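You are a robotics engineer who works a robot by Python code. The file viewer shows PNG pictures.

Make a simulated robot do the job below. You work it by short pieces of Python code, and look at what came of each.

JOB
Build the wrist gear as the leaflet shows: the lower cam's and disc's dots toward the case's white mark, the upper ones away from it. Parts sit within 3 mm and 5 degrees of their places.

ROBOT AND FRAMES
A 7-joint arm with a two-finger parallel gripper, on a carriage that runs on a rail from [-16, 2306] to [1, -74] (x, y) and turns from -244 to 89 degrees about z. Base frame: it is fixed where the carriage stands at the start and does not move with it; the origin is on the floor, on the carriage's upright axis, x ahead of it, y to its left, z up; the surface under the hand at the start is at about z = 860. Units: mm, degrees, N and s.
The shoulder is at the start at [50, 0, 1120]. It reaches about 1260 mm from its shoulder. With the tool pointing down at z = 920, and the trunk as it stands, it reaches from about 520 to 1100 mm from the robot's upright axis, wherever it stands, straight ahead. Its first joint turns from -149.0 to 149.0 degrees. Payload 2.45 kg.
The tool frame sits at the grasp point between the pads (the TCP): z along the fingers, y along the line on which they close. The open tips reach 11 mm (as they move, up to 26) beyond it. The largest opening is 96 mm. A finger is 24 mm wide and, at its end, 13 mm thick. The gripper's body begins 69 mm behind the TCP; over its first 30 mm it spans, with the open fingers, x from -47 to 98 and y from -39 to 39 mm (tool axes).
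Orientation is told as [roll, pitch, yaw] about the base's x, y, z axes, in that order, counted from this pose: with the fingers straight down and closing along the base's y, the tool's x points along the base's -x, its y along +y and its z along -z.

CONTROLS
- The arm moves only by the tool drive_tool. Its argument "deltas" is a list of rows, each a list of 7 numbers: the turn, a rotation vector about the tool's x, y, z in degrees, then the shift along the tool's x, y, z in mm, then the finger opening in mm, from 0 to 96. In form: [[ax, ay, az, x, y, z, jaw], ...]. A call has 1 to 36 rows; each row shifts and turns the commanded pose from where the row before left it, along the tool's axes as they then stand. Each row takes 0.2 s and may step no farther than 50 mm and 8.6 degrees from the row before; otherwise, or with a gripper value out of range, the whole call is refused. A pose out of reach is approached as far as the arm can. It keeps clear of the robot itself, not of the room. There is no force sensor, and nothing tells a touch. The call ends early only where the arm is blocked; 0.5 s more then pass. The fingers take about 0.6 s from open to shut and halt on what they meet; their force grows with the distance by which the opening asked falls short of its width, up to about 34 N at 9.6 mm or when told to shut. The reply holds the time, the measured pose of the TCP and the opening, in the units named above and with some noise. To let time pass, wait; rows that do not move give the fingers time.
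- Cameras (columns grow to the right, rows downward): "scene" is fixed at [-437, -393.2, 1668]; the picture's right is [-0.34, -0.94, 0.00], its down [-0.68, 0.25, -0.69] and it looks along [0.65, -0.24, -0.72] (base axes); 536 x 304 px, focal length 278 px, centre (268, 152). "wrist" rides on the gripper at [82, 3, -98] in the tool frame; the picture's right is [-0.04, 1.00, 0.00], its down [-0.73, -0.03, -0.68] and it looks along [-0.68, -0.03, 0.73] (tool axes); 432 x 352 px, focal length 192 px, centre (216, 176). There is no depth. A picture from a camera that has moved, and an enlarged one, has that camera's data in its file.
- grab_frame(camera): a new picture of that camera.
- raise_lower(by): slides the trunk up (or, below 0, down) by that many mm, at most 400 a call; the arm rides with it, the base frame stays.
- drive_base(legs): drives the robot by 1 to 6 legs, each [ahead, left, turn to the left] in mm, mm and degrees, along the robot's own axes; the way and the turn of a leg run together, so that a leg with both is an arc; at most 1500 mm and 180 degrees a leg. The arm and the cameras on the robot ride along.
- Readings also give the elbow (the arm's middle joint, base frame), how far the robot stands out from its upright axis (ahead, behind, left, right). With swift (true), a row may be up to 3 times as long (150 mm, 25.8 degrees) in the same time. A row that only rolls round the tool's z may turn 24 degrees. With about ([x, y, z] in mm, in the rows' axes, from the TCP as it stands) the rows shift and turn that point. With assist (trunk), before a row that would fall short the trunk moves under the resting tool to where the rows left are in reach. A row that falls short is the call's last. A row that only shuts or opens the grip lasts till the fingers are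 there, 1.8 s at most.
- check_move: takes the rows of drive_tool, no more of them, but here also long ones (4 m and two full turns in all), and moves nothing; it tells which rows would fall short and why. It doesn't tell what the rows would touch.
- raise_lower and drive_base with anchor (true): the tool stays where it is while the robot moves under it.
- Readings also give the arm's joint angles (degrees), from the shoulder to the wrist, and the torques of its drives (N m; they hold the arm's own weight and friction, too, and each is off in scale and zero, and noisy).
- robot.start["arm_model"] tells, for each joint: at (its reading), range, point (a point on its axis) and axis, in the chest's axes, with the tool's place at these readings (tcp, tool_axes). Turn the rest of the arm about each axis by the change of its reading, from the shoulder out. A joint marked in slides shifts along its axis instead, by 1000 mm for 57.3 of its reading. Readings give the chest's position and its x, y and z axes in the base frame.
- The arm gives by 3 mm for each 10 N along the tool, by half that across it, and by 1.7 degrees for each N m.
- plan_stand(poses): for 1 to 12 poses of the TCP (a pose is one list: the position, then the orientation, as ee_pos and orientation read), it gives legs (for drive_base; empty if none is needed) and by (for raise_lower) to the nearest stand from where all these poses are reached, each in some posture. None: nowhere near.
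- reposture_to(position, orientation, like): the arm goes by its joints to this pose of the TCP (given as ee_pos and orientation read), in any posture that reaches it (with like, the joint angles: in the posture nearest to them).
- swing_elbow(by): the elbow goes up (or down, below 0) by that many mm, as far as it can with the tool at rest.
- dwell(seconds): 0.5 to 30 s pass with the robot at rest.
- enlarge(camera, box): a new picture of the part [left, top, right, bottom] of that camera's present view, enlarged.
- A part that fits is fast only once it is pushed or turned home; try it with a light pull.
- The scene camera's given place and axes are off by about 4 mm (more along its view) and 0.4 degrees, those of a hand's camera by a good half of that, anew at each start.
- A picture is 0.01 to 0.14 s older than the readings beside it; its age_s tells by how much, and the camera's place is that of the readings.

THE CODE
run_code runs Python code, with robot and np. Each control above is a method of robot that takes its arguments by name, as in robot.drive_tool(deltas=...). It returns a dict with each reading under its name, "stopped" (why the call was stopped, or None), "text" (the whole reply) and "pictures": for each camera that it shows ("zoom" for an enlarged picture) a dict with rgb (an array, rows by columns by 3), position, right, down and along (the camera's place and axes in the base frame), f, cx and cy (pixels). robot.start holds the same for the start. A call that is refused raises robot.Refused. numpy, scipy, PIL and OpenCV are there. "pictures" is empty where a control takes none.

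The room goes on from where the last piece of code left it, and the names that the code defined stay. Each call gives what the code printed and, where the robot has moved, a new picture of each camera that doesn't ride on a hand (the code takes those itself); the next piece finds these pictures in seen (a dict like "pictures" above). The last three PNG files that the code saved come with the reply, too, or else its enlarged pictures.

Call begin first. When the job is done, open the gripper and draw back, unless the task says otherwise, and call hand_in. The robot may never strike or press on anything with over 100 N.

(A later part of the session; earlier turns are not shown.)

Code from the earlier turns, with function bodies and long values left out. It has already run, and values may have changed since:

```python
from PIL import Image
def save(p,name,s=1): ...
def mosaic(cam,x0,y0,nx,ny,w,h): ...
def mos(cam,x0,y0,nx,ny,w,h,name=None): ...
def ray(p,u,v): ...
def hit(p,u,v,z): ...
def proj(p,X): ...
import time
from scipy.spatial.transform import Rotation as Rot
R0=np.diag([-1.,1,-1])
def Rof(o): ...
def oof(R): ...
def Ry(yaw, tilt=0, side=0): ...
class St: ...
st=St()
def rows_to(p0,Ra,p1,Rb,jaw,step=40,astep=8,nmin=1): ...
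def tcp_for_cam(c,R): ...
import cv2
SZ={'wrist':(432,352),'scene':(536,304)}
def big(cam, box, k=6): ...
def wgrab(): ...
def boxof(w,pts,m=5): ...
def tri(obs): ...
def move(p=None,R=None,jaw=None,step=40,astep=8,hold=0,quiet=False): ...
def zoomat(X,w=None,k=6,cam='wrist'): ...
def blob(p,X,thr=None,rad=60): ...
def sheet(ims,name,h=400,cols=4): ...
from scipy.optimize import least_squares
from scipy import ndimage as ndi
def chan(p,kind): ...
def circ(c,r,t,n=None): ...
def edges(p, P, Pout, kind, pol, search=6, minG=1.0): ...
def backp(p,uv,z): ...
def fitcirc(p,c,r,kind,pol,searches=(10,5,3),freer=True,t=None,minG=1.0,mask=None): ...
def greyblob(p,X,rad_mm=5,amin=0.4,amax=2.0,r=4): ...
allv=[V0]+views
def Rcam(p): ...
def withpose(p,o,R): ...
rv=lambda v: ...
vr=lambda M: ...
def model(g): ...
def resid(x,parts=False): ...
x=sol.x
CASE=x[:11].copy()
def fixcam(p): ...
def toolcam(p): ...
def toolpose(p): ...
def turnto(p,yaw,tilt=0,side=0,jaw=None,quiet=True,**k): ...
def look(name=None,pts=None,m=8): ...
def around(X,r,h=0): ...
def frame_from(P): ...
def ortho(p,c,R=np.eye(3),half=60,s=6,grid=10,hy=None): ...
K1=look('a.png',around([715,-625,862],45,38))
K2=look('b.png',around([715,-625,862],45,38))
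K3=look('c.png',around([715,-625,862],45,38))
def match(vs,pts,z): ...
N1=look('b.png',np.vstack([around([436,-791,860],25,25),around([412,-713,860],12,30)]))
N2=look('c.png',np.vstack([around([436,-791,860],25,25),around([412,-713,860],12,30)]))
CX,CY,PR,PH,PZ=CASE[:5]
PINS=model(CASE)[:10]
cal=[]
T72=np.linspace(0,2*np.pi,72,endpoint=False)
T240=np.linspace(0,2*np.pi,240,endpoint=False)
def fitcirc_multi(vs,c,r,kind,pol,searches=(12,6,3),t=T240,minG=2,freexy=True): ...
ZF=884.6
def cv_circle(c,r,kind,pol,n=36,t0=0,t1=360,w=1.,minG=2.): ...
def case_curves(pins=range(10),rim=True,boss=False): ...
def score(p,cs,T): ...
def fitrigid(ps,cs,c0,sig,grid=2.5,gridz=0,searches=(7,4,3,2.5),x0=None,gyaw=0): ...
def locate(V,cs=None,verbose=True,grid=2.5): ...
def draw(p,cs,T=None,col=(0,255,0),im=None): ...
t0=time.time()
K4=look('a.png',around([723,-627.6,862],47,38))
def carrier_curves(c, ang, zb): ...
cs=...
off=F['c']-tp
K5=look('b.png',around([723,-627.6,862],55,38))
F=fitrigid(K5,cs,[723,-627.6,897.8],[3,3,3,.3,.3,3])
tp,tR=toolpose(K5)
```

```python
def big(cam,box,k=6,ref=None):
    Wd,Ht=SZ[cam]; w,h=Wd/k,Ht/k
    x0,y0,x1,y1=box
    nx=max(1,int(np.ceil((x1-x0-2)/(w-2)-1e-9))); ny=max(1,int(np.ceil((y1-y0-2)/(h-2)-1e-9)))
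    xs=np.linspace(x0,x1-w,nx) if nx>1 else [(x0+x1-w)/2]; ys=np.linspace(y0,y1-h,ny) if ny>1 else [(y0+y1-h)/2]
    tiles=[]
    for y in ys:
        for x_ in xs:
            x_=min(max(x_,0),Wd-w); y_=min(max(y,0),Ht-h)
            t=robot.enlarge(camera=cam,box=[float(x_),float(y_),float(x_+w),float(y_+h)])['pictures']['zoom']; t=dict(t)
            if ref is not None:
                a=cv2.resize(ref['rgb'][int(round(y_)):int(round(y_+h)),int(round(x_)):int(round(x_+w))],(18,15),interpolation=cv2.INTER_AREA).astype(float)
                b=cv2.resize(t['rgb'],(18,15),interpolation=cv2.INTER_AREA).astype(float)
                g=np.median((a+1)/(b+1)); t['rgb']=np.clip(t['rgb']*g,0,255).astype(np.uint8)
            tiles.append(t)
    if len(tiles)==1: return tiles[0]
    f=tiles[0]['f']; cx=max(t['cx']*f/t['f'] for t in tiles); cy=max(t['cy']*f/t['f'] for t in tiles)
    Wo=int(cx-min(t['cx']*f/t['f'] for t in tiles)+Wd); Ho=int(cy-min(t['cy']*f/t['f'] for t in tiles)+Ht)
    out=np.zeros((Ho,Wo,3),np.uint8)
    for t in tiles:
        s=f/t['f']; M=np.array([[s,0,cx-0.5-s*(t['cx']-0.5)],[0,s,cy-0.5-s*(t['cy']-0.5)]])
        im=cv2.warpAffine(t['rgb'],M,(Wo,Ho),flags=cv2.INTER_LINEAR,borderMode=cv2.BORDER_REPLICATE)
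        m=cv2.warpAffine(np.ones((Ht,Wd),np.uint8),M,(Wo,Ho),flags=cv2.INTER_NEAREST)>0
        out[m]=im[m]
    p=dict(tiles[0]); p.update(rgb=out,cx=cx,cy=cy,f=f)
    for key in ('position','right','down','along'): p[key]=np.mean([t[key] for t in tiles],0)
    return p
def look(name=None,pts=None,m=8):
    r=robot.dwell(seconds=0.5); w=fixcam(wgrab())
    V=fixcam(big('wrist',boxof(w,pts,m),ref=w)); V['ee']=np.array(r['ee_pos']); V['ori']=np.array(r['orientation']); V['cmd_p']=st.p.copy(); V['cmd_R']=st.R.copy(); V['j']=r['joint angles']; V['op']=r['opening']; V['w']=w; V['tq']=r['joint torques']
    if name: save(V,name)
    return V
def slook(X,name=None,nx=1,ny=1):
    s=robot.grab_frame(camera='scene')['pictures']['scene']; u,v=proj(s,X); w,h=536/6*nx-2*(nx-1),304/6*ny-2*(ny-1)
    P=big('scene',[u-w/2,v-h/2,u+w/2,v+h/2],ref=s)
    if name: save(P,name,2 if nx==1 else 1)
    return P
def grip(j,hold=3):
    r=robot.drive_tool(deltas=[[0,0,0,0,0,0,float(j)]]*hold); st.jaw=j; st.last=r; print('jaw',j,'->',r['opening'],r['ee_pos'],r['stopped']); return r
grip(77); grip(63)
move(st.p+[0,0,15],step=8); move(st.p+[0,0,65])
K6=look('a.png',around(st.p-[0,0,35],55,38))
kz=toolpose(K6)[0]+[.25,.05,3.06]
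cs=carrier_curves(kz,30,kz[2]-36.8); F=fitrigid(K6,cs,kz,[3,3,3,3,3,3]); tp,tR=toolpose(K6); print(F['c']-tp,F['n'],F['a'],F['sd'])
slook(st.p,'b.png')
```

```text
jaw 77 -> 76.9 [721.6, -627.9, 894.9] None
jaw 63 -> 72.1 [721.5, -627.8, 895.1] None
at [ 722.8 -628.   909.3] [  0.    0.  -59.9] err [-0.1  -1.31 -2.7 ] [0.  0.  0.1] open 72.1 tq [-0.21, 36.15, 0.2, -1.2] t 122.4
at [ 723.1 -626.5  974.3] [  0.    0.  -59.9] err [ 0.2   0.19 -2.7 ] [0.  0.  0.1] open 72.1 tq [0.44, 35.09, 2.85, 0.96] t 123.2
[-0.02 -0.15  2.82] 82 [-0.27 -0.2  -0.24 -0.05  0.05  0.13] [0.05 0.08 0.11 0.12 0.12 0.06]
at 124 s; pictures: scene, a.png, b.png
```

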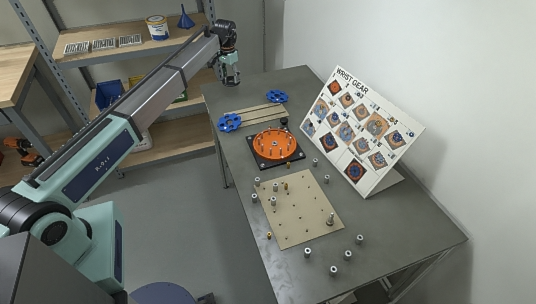

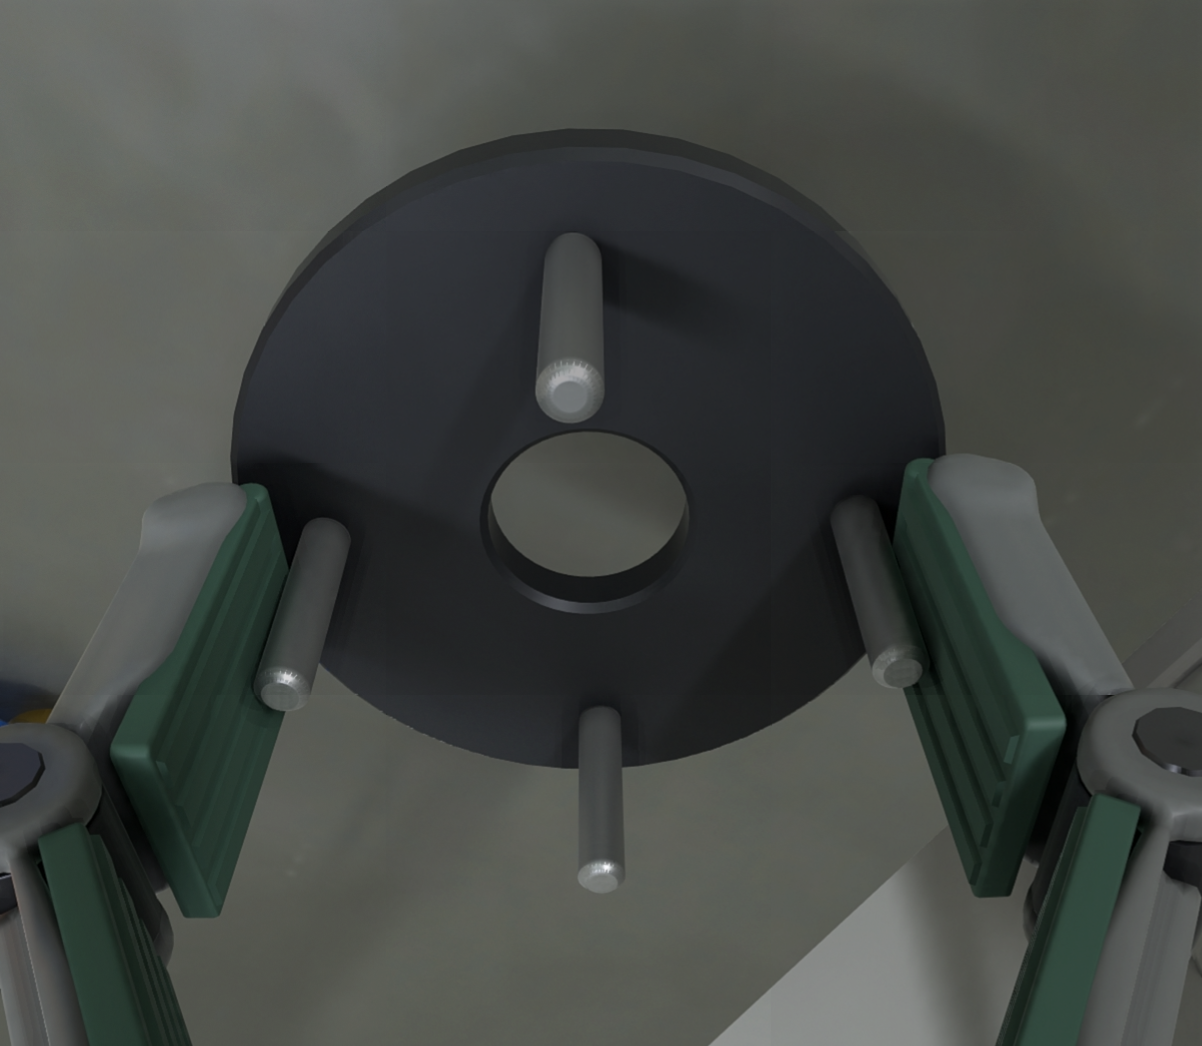

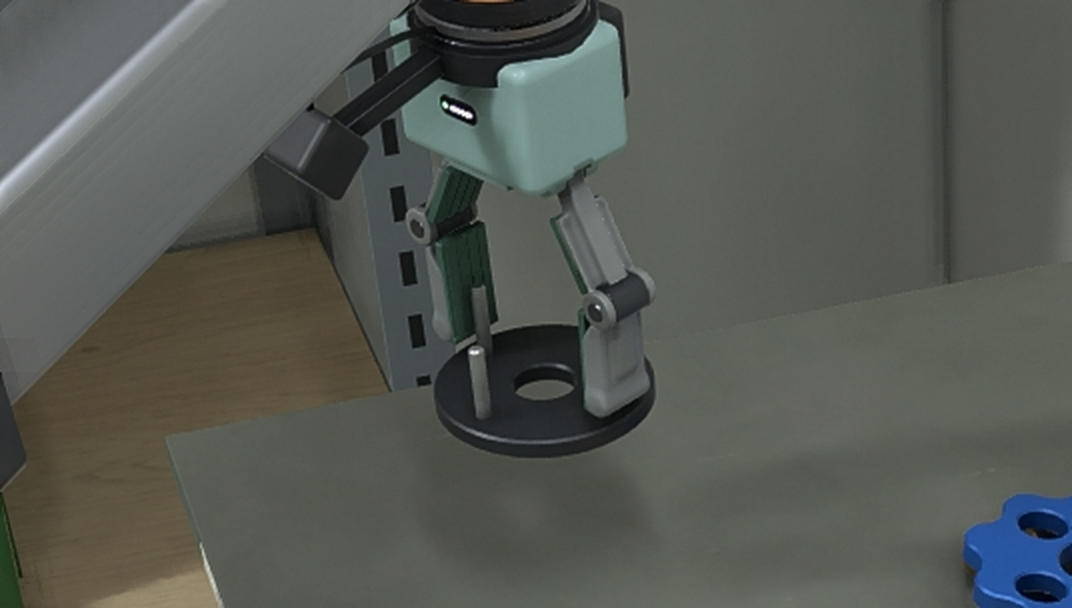

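```python
class Held: pass
H=Held()
def sethold(V,c,Rw):
    tp,tR=toolpose(V); H.t=tR.T@(np.array(c)-tp); H.R=tR.T@Rw; print('held at',H.t,'tilt',vr(H.R@(R0.T@rv([0,0,0])).T if False else np.eye(3))[:0], 'axis',H.R[:,2])
def heldpose(V):
    tp,tR=toolpose(V); return tp+tR@H.t,tR@H.R
def Rz(a): return rv([0,0,a])
sethold(K6,F['c']-F['R']@[0,0,36.8],F['R']@Rz(30))   # origin: underside centre, x to a pin
CASEPTS=around([CX,CY,ZF],88,36)
def lookcase(name=None,cs=None,pts=None,verbose=True):
    V=look(None,CASEPTS if pts is None else pts,0); q=locate(V,cs,verbose)
    if name: save(q,name)
    return q
def align(ct,Rt,tol=0.45,ztol=0.8,atol=0.5,tries=4,cs=None,pts=None,rot=True,gain=1.0):
    ct=np.array(ct,float)
    for k in range(tries+1):
        V=lookcase(None,cs,pts,False); c,Rw=heldpose(V); e=ct-c; ea=vr(Rt@Rw.T) if Rt is not None else vr(Rot.align_vectors([[0,0,1]],[Rw[:,2]])[0].as_matrix())
        F=V['fit']; print(' align err',-e,'ang',-ea,'| fit n',F['n'],'rms %.2f'%F['rms'],'shift',F['a'][:3],'tq',V['tq'][:3])
        okp=np.hypot(*e[:2])<tol and abs(e[2])<ztol; oka=(not rot) or np.linalg.norm(ea)<atol
        if (okp and oka) or k==tries: break
        Rn=st.R; pn=st.p+gain*e*[1,1,abs(e[2])>=ztol*0.6]
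        if not oka:
            Rn=rv(ea)@st.R; tp,tR=toolpose(V); pn=pn-(rv(ea)@(c-tp)-(c-tp))
        move(pn,Rn,quiet=True,step=10,hold=1)
    return V
move(st.p+[0,0,15],quiet=True)
turnto([CX,CY,985],-45,step=30)
move([CX,CY,960],step=20)
V=align([CX,CY,926],Rz(45.16),tries=2)
Image.fromarray(draw(V,case_curves())).save('a.png')
```

```text
held at [-0.12 -0.12 33.98] tilt [] axis [-0.  0. -1.]
at [ 305.1 -689.7  957.6] [ -0.1   0.3 -45. ] err [ 0.62  1.24 -2.4 ] [0.14 0.28 0.  ] open 72.1 tq [-0.02, 27.35, 2.68, 1.15] t 128.6
 align err [ 0.52  1.2  -1.63] ang [ 0.01  0.28 -0.08] | fit n 495 rms 0.43 shift [-0.23 -0.63  0.06] tq [-0.19, 28.35, 3.14]
 align err [ 0.26 -0.17 -0.74] ang [ 0.    0.29 -0.08] | fit n 474 rms 0.43 shift [ 0.91 -1.48  1.77] tq [-1.0, 27.31, 3.04]
at 130 s; pictures: scene, a.png
```

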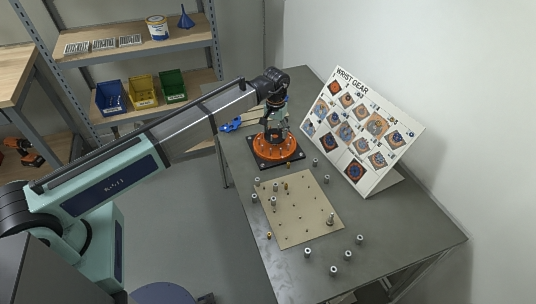

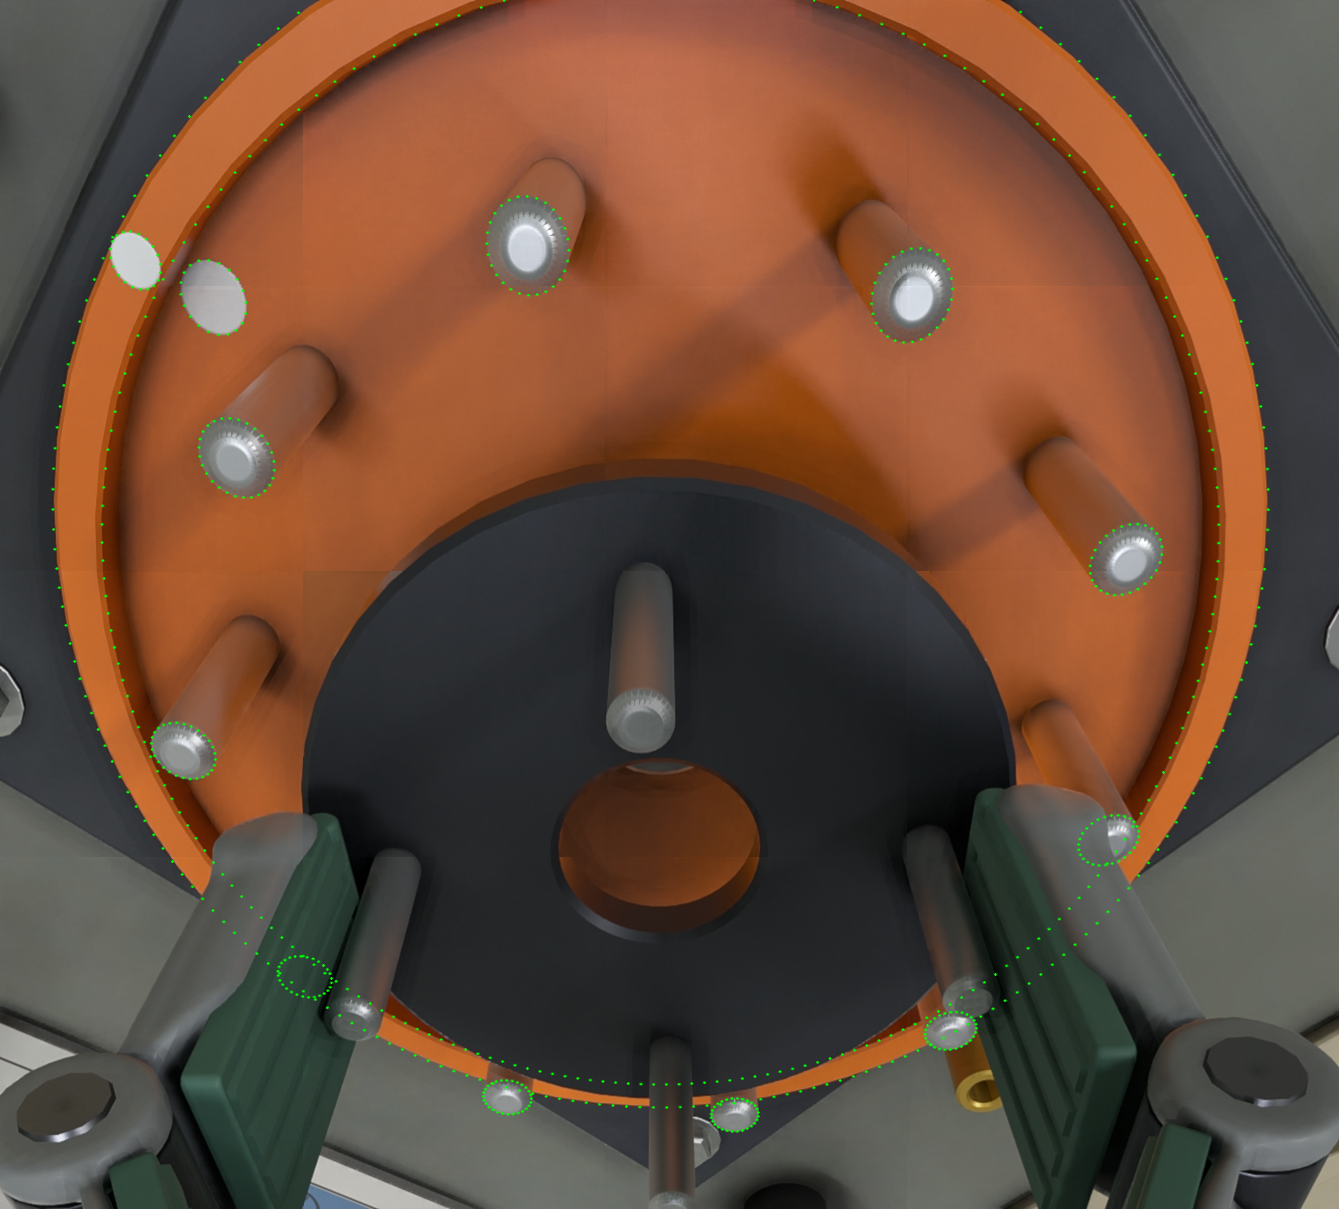

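```python
move(st.p-[0,0,30],step=10,quiet=True)
V=align([CX,CY,895.5],Rz(45.16),tries=4)
save(V,'a.png')
move(st.p-[0,0,6],step=2,quiet=True)
V=align([CX,CY,889.5],Rz(45.16),tries=0)
save(V,'b.png')
def kfit(V):
    c,Rw=heldpose(V); ang=np.degrees(np.arctan2(Rw[1,0],Rw[0,0]))
    F=fitrigid(V,carrier_curves(c,ang,c[2]),c,[3,3,3,3,3,3]); print('carrier seen: shift',F['a'],'centre',F['c']-[CX,CY,ZF],'ang',ang+F['a'][5],F['n']); return F
kfit(V);
```

```text
align err [-0.24 -0.98 -0.61] ang [-0.01  0.27 -0.08] | fit n 469 rms 0.45 shift [-0.04 -0.21 -0.23] tq [-0.01, 28.63, 1.19]
 align err [ 0.27 -0.09  1.2 ] ang [-0.    0.27 -0.09] | fit n 473 rms 0.45 shift [ 0.13 -0.78 -0.85] tq [-0.07, 28.42, 1.32]
 align err [ 0.34 -0.27 -0.4 ] ang [-0.01  0.27 -0.09] | fit n 466 rms 0.44 shift [-0.12 -0.51  0.17] tq [-0.71, 28.26, 1.85]
 align err [ 0.44 -0.5  -0.64] ang [ 0.    0.27 -0.08] | fit n 463 rms 0.45 shift [1.17 0.15 0.99] tq [-0.55, 28.11, 1.61]
carrier seen: shift [-0.12  0.13  0.01  0.41  0.63 -0.02] centre [ 0.32 -0.37  4.27] ang 45.057006532278386 67
at 135 s; pictures: scene, a.png, b.png
```

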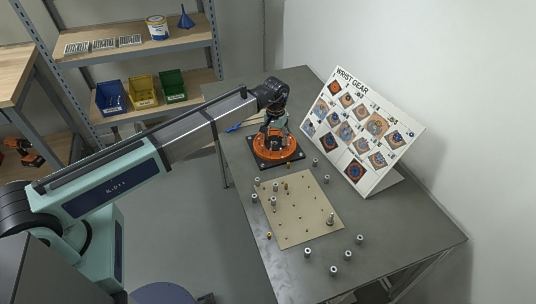

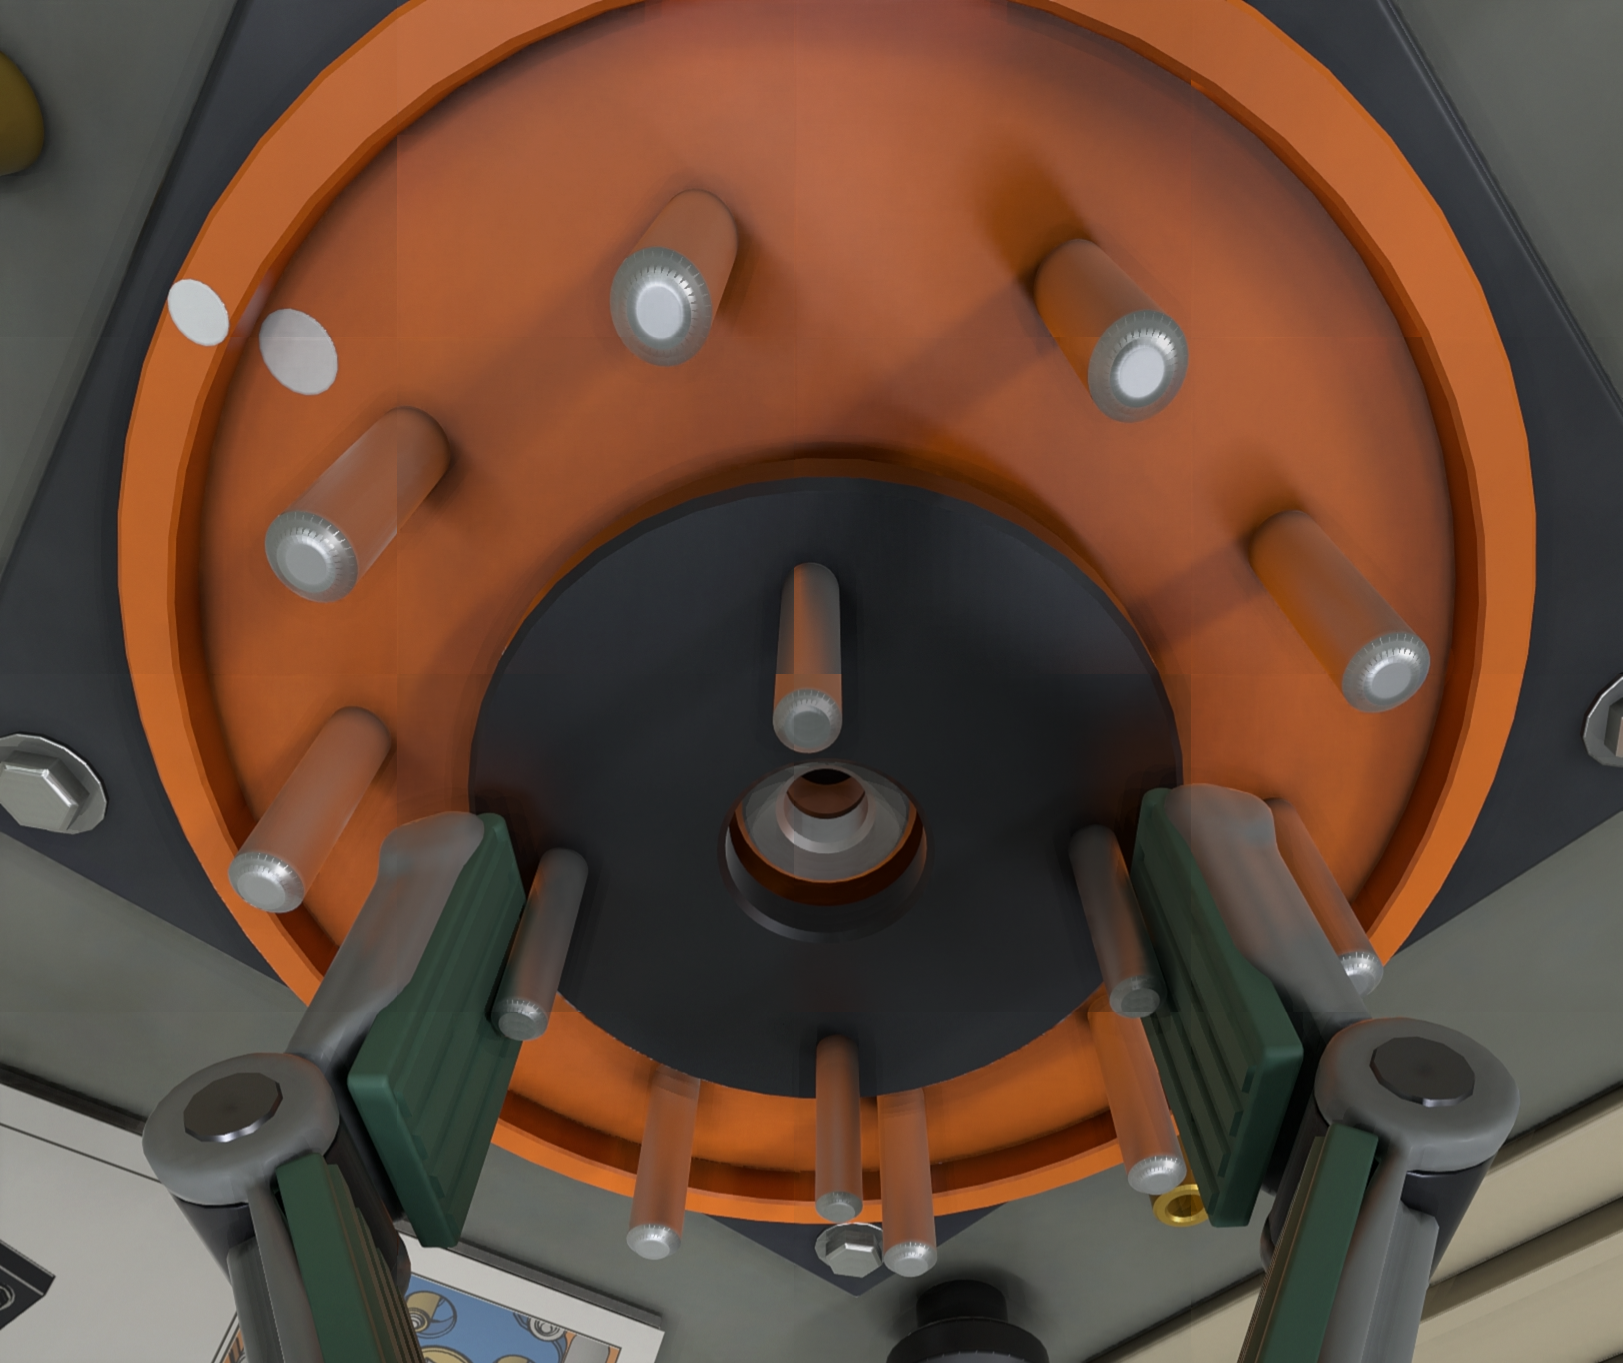

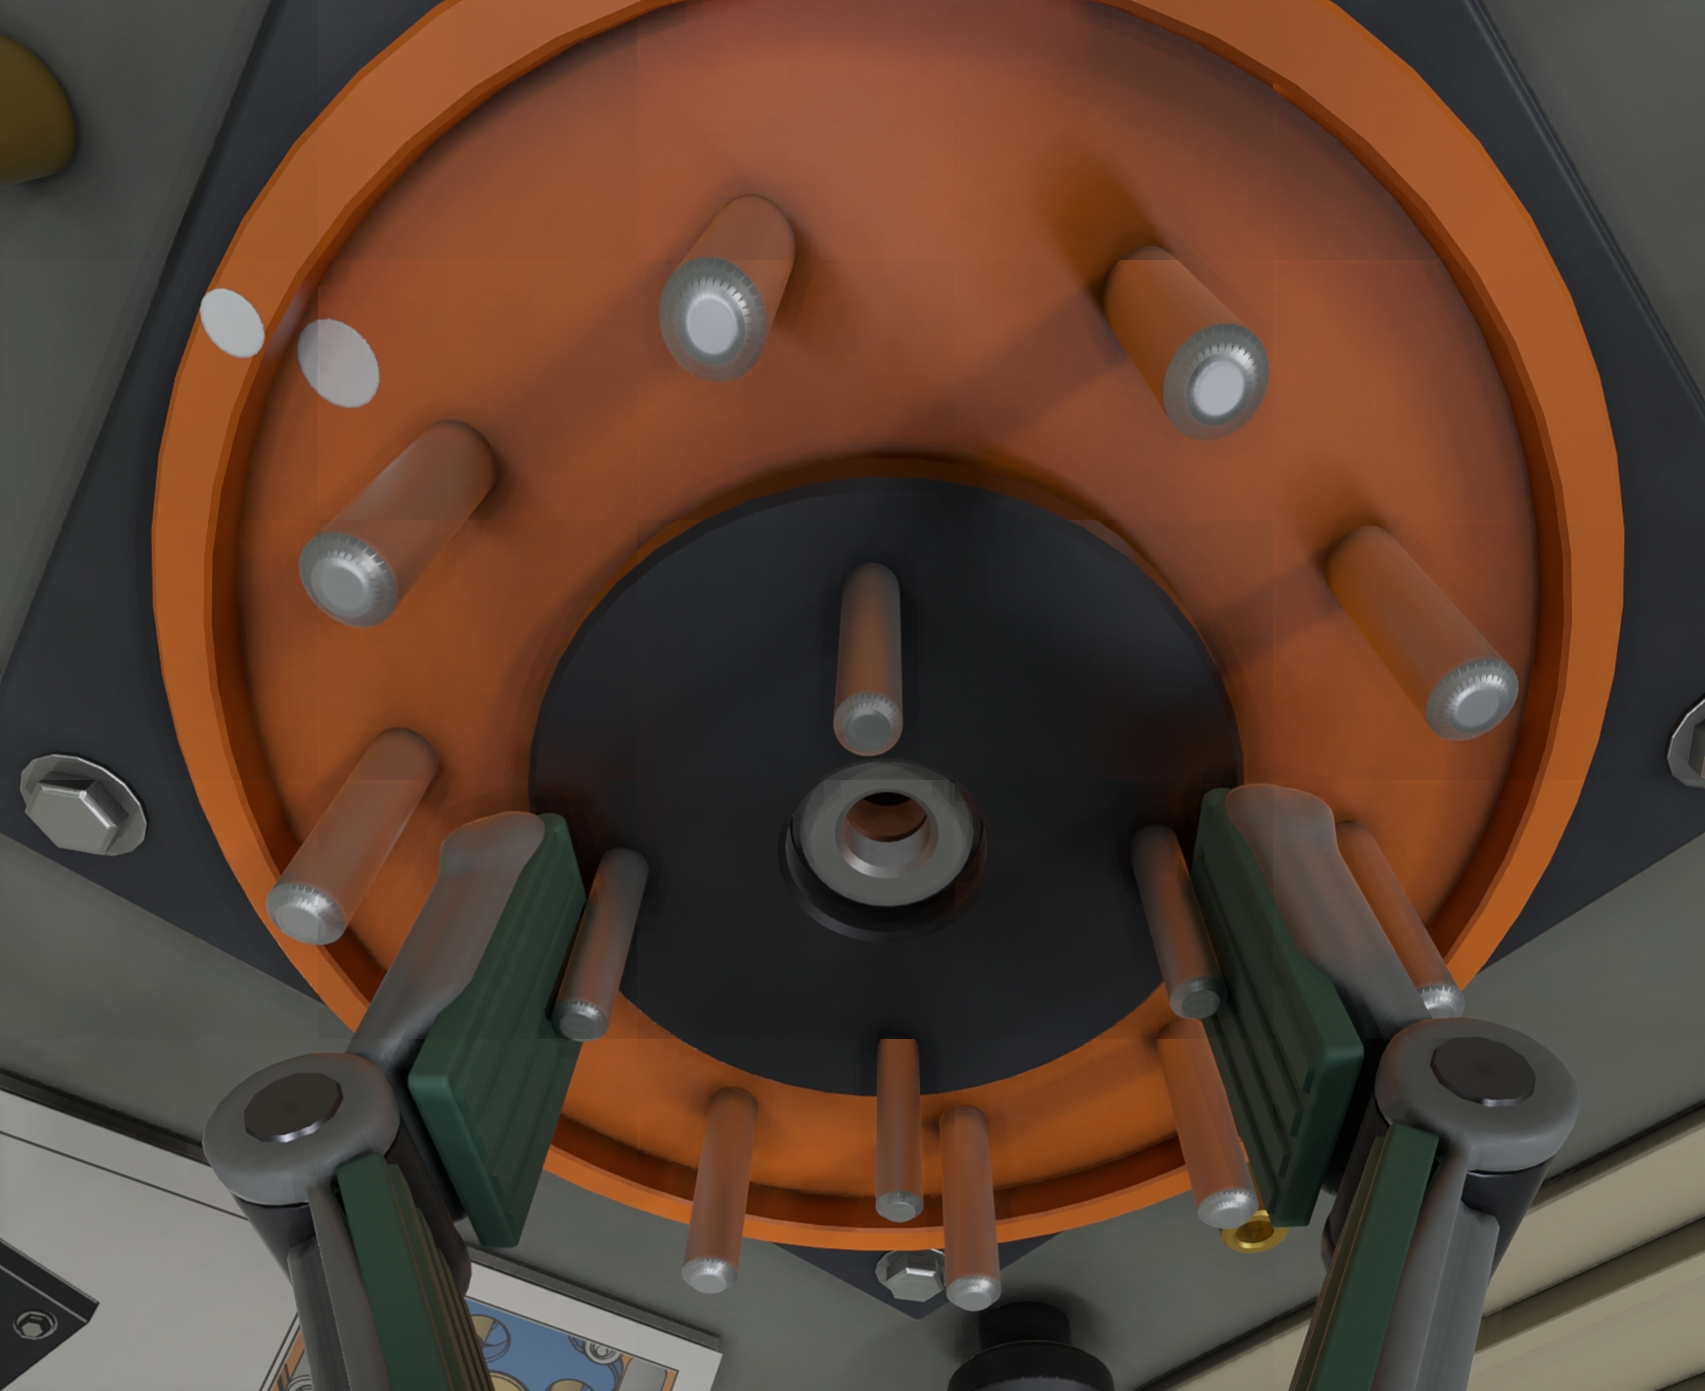

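```python
def show(im,name='a.png',w=800):
    im=im['rgb'] if isinstance(im,dict) else im
    s=min(1,w/max(im.shape[:2])); Image.fromarray(cv2.resize(im,None,fx=s,fy=s,interpolation=cv2.INTER_AREA)).save(name)
move(st.p-[0,0,4.3],step=1.5,quiet=True)
V=align([CX,CY,ZF],Rz(45.16),tries=0); kfit(V)
grip(77.5,4)
V=lookcase(); kfit(V)
move(st.p+[0,0,30],step=8,quiet=True); move(st.p+[0,0,35],quiet=True)
V=lookcase()
F=fitrigid(V,carrier_curves([CX,CY],45.16,ZF),[CX,CY,ZF+36.8],[3,3,3,1,1,3]); print('carrier',F['a'],F['n'])
show(V)
```

```text
align err [ 0.28 -0.41  0.38] ang [ 0.09  0.1  -0.08] | fit n 452 rms 0.45 shift [ 0.02 -1.14  0.04] tq [-0.8, 26.22, 1.37]
carrier seen: shift [ 0.02 -0.06  0.   -0.05 -0.04 -0.04] centre [ 0.31 -0.47  0.38] ang 45.04144693174769 66
jaw 77.5 -> 77.7 [304.9, -691.0, 917.4] None
locate: shift [ 0.05 -0.09 -0.96 -0.01 -0.11 -0.04] n 455 / 720 rms 0.48 sd [0.04 0.04 0.03]
carrier seen: shift [-0.03  0.02  1.13  0.02 -0.01 -0.02] centre [ 0.24 -0.39  0.48] ang 45.065143866620154 63
locate: shift [-0.27 -0.73 -1.5   0.01  0.06  0.03] n 572 / 720 rms 0.36 sd [0.09 0.09 0.05]
carrier [ 0.28 -0.44  0.51 -0.09 -0.02 -0.1 ] 89
at 141 s; pictures: scene, a.png
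```

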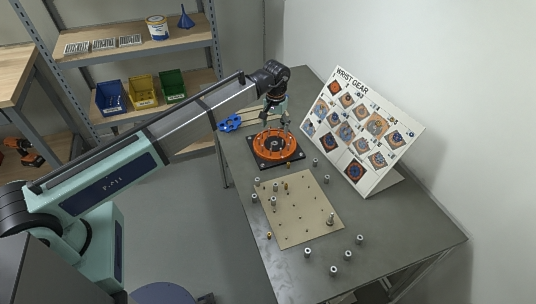

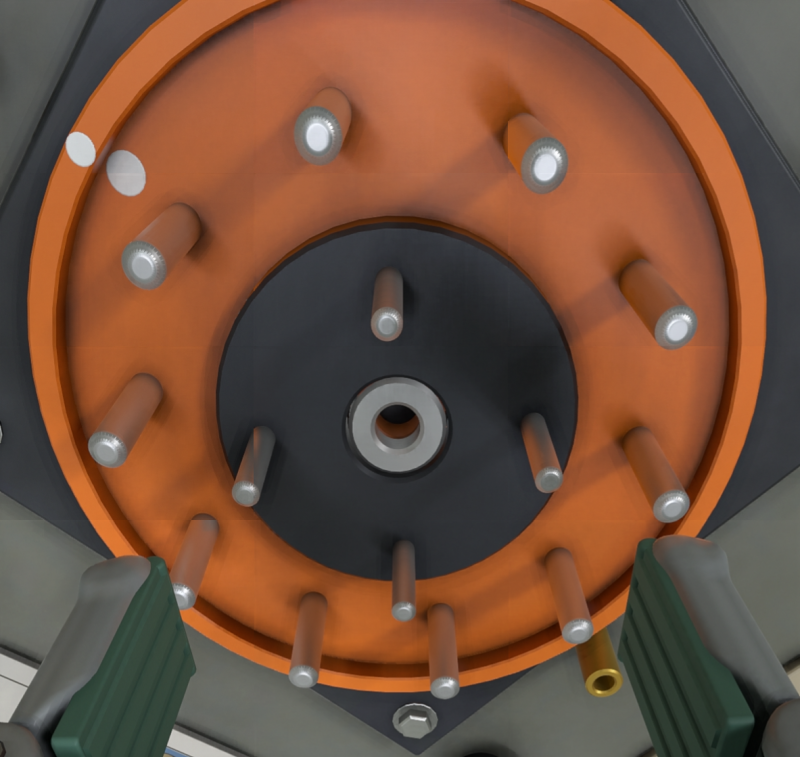

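```python
ZT=860.6
move(st.p+[0,0,25],quiet=True)
SH=np.array([-78,-730,865.])
turnto([-75,-700,985],-90,jaw=60)
Q1=look(None,around(SH,18,60),4)
turnto([-60,-730,975],-175)
Q2=look(None,around(SH,18,60),4)
turnto([-110,-715,975],-25)
Q3=look(None,around(SH,18,60),4)
hh=max(q['rgb'].shape[0] for q in (Q1,Q2,Q3))
def hcat(ims):
    hh=max(i.shape[0] for i in ims); print('offsets',np.cumsum([0]+[i.shape[1] for i in ims]))
    return np.hstack([np.pad(i,((0,hh-i.shape[0]),(0,0),(0,0))) for i in ims])
Image.fromarray(hcat([q['rgb'] for q in (Q1,Q2,Q3)])).save('a.png')
slook(SH+[0,0,25],'b.png');
```

```text
offsets [   0  432  864 1296]
at 153 s; pictures: scene, a.png, b.png
```

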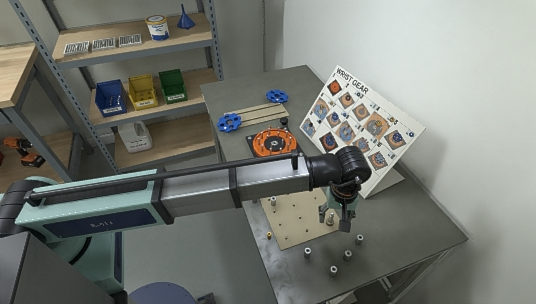

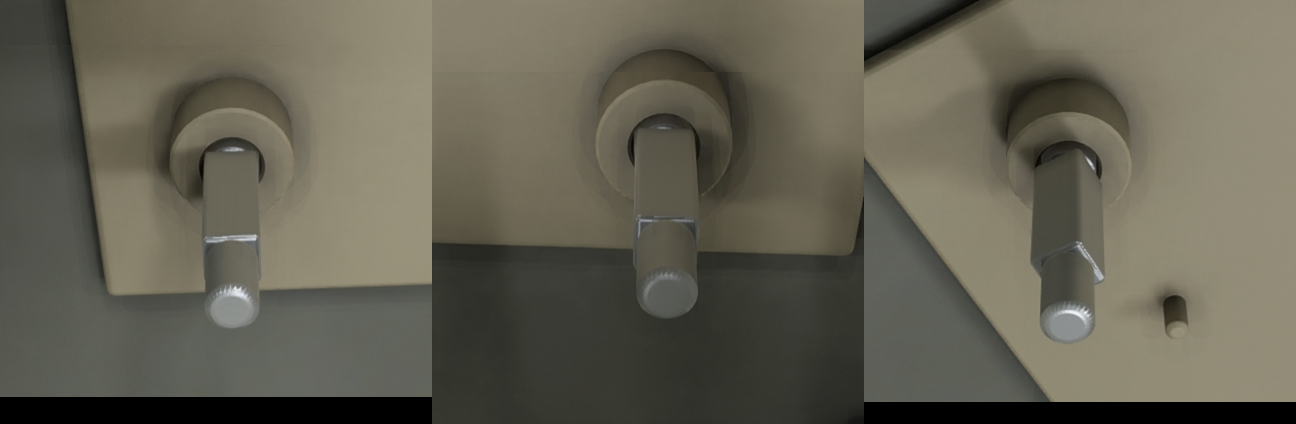

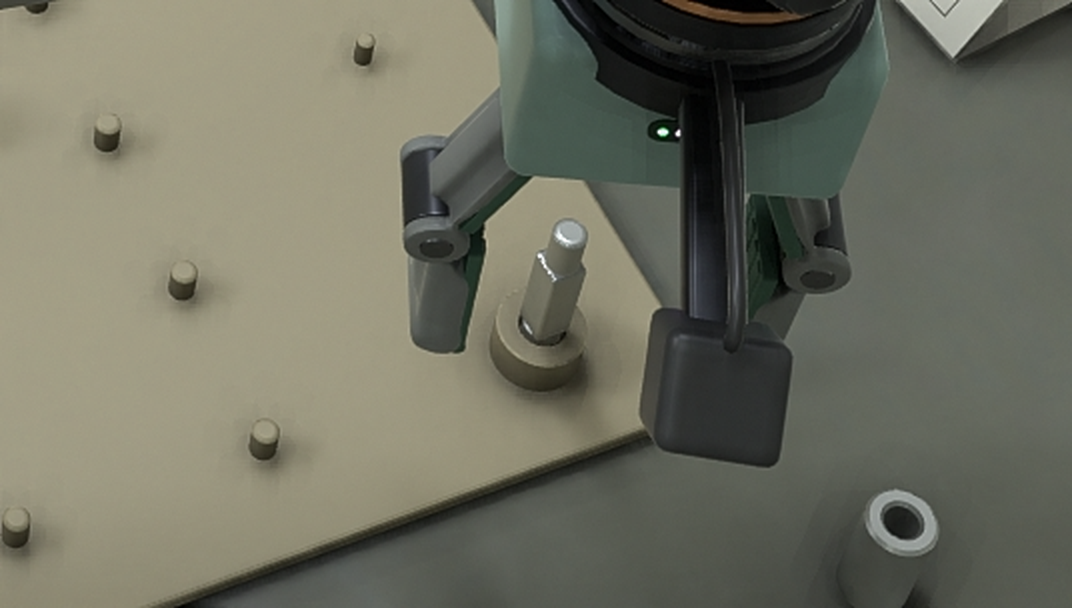

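```python
top=tri([(Q1,232,311),(Q2,667-432,298),(Q3,1068-864,326)]); print('top',top)
cup=tri([(Q1,231,167),(Q2,664-432,145),(Q3,1069-864,169)]); print('cup',cup)
sx,sy,sz=top[0]
def vplane(p,c,half=15,hy=35,s=8):
    d=np.array(c)-p['position']; d[2]=0; d/=np.linalg.norm(d)
    return np.stack([np.cross(d,[0,0,1]),[0,0,1],-d],1)
# upright planes on the near flats
Ra=np.array([[-1,0,0],[0,0,1],[0,1,0.]]).T; Rb=np.array([[0,1,0],[0,0,1],[1,0,0.]]).T
Image.fromarray(np.hstack([ortho(Q1,[sx,sy+5,890],Ra,20,10,5,35),ortho(Q2,[sx+5,sy,890],Rb,20,10,5,35)])).save('a.png')
for z in (903,905,907): print(z,hit(Q1,206,238,z),hit(Q1,258,237,z),hit(Q2,638-432,219,z),hit(Q2,696-432,219,z),hit(Q3,1079-864,243,z))
turnto([sx,sy,955],-90,jaw=30)
Q4=look(None,around([sx,sy,865],22,60),4); show(Q4,'b.png'); print(Q4['rgb'].shape)
```

```text
top (array([ -75.49, -733.24,  927.04]), [np.float64(0.06697310137333788), np.float64(0.6914770822989783), np.float64(0.6364738473504032)])
cup (array([ -75.32, -733.34,  880.65]), [np.float64(0.39195718604323265), np.float64(0.9042265970394767), np.float64(0.6826039510284234)])
903 [ -80.19 -734.8   903.  ] [ -70.92 -734.98  903.  ] [ -76.47 -728.26  903.  ] [ -76.1  -737.56  903.  ] [ -73.62 -732.86  903.  ]
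905 [ -80.08 -733.51  905.  ] [ -70.92 -733.68  905.  ] [ -75.3  -728.23  905.  ] [ -74.95 -737.42  905.  ] [ -74.92 -732.18  905.  ]
907 [ -79.98 -732.22  907.  ] [ -70.92 -732.39  907.  ] [ -74.14 -728.21  907.  ] [ -73.79 -737.28  907.  ] [ -76.21 -731.5   907.  ]
(526, 432, 3)
at 156 s; pictures: scene, a.png, b.png
```

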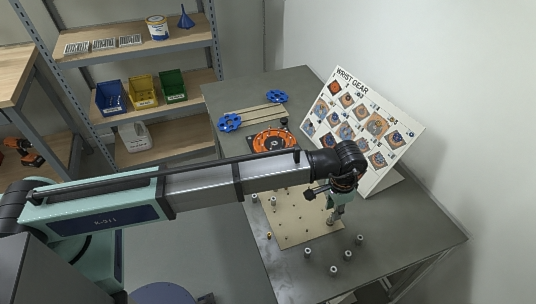

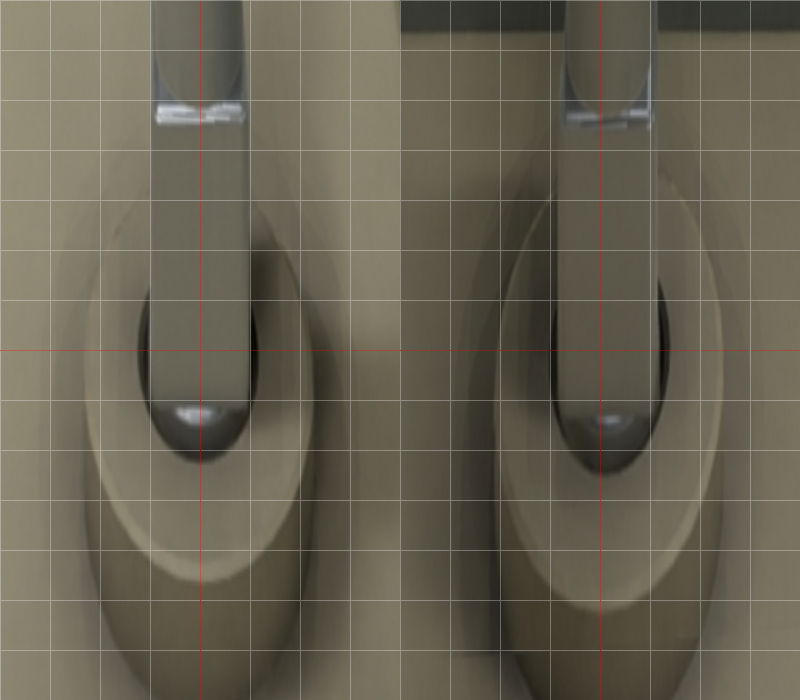

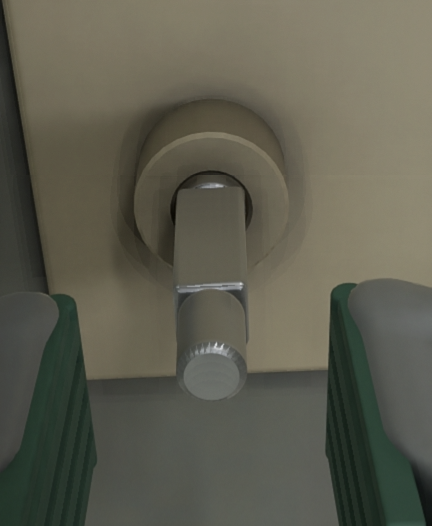

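```python
print(fitcirc_multi([Q1,Q2,Q3,Q4],[sx,sy,925.8],4.5,'gray',0,(6,3),T72))
for Q in (Q1,Q2,Q3,Q4):
    f=fitcirc(Q,[sx,sy,925.8],4.5,'br',-1,(10,5,3),minG=0.7); print(f['c'],f['r'],f['n'])
tp,tR=toolpose(Q4); off=f['c']-tp; print(off)
move([st.p[0]+off[0],st.p[1]+off[1],st.p[2]+off[2]-4.8],jaw=24,step=10)
Q5=look(None,around([sx,sy,875],18,55),4)
f=fitcirc(Q5,[sx,sy,925.8],4.5,'br',-1,(14,5,3),minG=0.7); tp,tR=toolpose(Q5); print(f['c']-tp,f['r'],f['n'],tp)
show(draw(Q5,[circ(f['c'],f['r'],T72)]))
```

```text
(array([ -75.47, -733.37,  926.18,    4.  ]), 163, 225)
[ -75.49 -733.39  925.8 ] 4.478800221025505 61
[ -75.2  -732.62  925.8 ] 4.494150317792077 72
[ -75.4  -734.09  925.8 ] 4.402454897851677 72
[ -76.03 -733.15  925.8 ] 4.3296275031869165 63
[  0.27  -0.37 -26.71]
at [ -74.8 -733.2  920.5] [ -0.2   0.1 -90. ] err [ 0.42  0.41 -2.99] [0.1 0.2 0. ] open 24.3 tq [-0.33, 25.02, 0.54, -1.18] t 156.8
[-0.55 -0.58  3.83] 4.482556157684804 48 [ -74.84 -732.99  921.97]
at 157 s; pictures: scene, a.png
```

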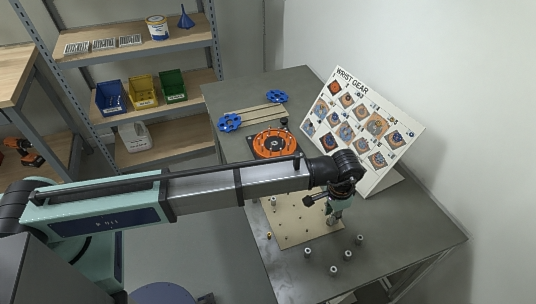

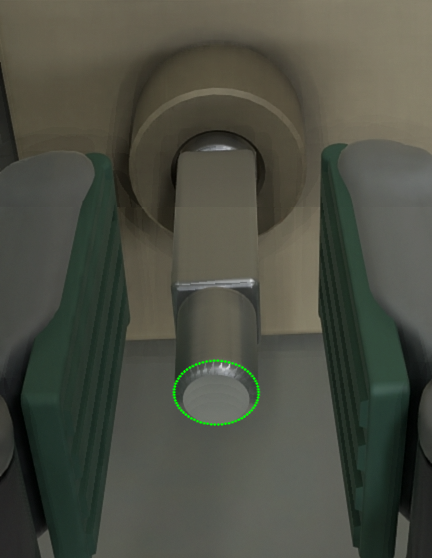

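```python
grip(14); grip(2)
Q6=look(None,around([sx,sy,875],18,55),4)
move(st.p+[0,0,26],step=5,quiet=True); move(st.p+[0,0,45],quiet=True)
Q7=look(None,around(st.p-[0,0,65],14,75),4)
Image.fromarray(hcat([Q6['rgb'],Q7['rgb']])).save('a.png')
Sx=slook(st.p-[0,0,25],'b.png')
```

```text
jaw 14 -> 14.2 [-74.8, -733.1, 920.6] None
jaw 2 -> 10.0 [-74.8, -733.2, 920.5] None
offsets [  0 432 864]
at 163 s; pictures: scene, a.png, b.png
```

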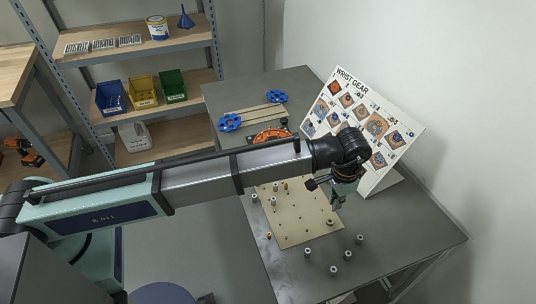

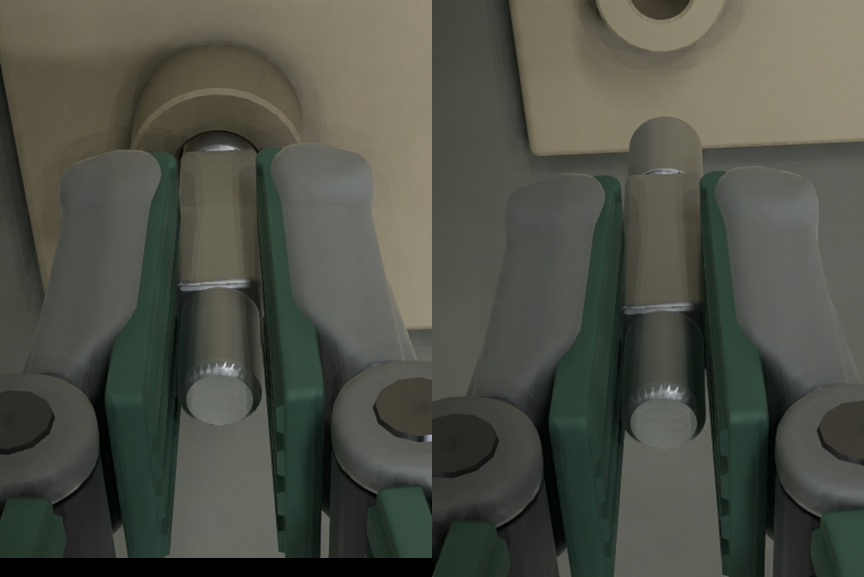

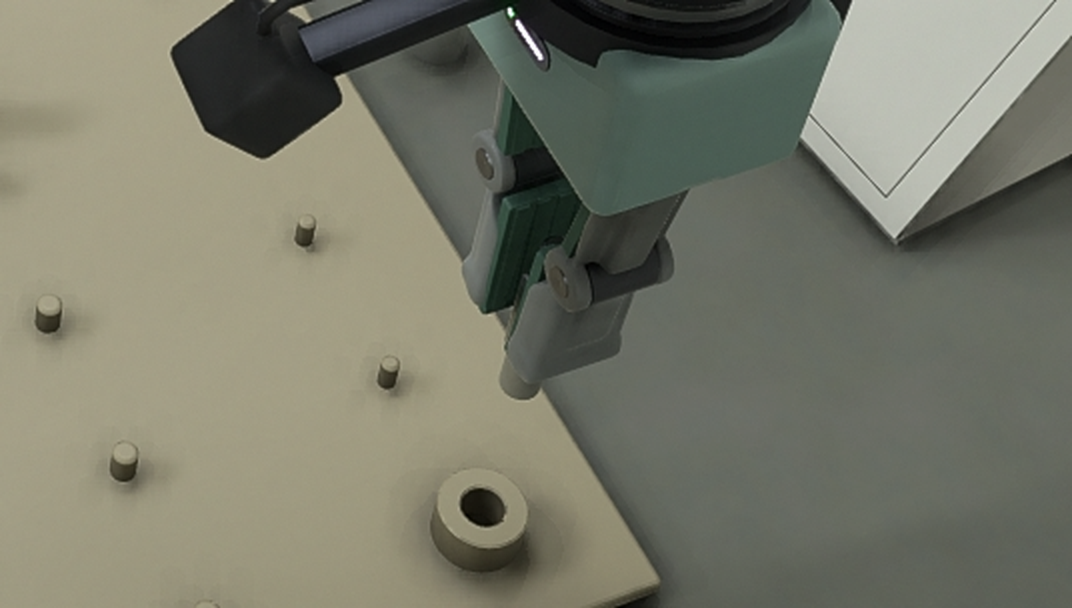

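```python
Tq=toolcam(Q7)
def onx(T,u,v,xv):
    o,d=ray(T,u,v); return o+d*(xv-o[0])/d[0]
for xv in (4,4.5,5): print(xv,'end',onx(Tq,233,117,xv),'sq bottom',onx(Tq,230,174,xv),'sq top',onx(Tq,229,310,xv), 'L',onx(Tq,197,160,xv-4.5),'R',onx(Tq,270,160,xv-4.5))
H.t=np.array([-0.5,0.0,58.]); H.R=Ry(-90).T@np.eye(3)
cs=[circ([-0.5,0,-3.9],4.5,T72),circ([-0.5,0,57],5,T72),circ([-0.5,0,38],5,T72)]
show(draw(Tq,cs),'a.png')
move([st.p[0],st.p[1],1000],quiet=True)
move([CX,CY,1000],step=30,quiet=True)
move([CX,CY,966],step=12,quiet=True)
V=align([CX,CY,904],Rz(0.16),tries=2)
move(st.p-[0,0,8.5],step=4,quiet=True)
V=align([CX,CY,895],Rz(0.16),tries=4)
def crop(p,X,half=200):
    u,v=proj(p,X).astype(int); im=p['rgb'] if 'ov' not in p else p['ov']; return im[max(0,v-half):v+half,max(0,u-half):u+half]
show(crop(V,[CX,CY,900],250),'b.png'); slook([CX,CY,900],'c.png');
```

```text
4 end [ 4.    0.11 55.01] sq bottom [ 4.   -0.27 39.13] sq top [ 4.   -0.3   9.03] L [-0.5  -5.2  51.46] R [-0.5   5.1  50.58]
4.5 end [ 4.5   0.13 54.01] sq bottom [ 4.5  -0.25 38.24] sq top [ 4.5  -0.28  8.34] L [ 0.   -5.14 50.54] R [ 0.    5.09 49.66]
5 end [ 5.    0.16 53.02] sq bottom [ 5.   -0.22 37.35] sq top [ 5.   -0.25  7.65] L [ 0.5  -5.08 49.62] R [ 0.5   5.09 48.75]
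 align err [-0.03 -0.21  2.47] ang [ 0.06  0.08 -0.18] | fit n 514 rms 0.41 shift [-0.4   0.17 -1.97] tq [-0.26, 25.52, 3.36]
 align err [-0.03 -0.17  0.06] ang [ 0.06  0.09 -0.19] | fit n 509 rms 0.42 shift [ 0.56 -0.37 -0.06] tq [-0.24, 25.95, 3.38]
 align err [-0.05 -0.12 -0.13] ang [ 0.06  0.09 -0.19] | fit n 490 rms 0.44 shift [-0.6  -0.04  0.04] tq [-0.65, 25.25, 2.34]
at 170 s; pictures: scene, a.png, b.png, c.png
```

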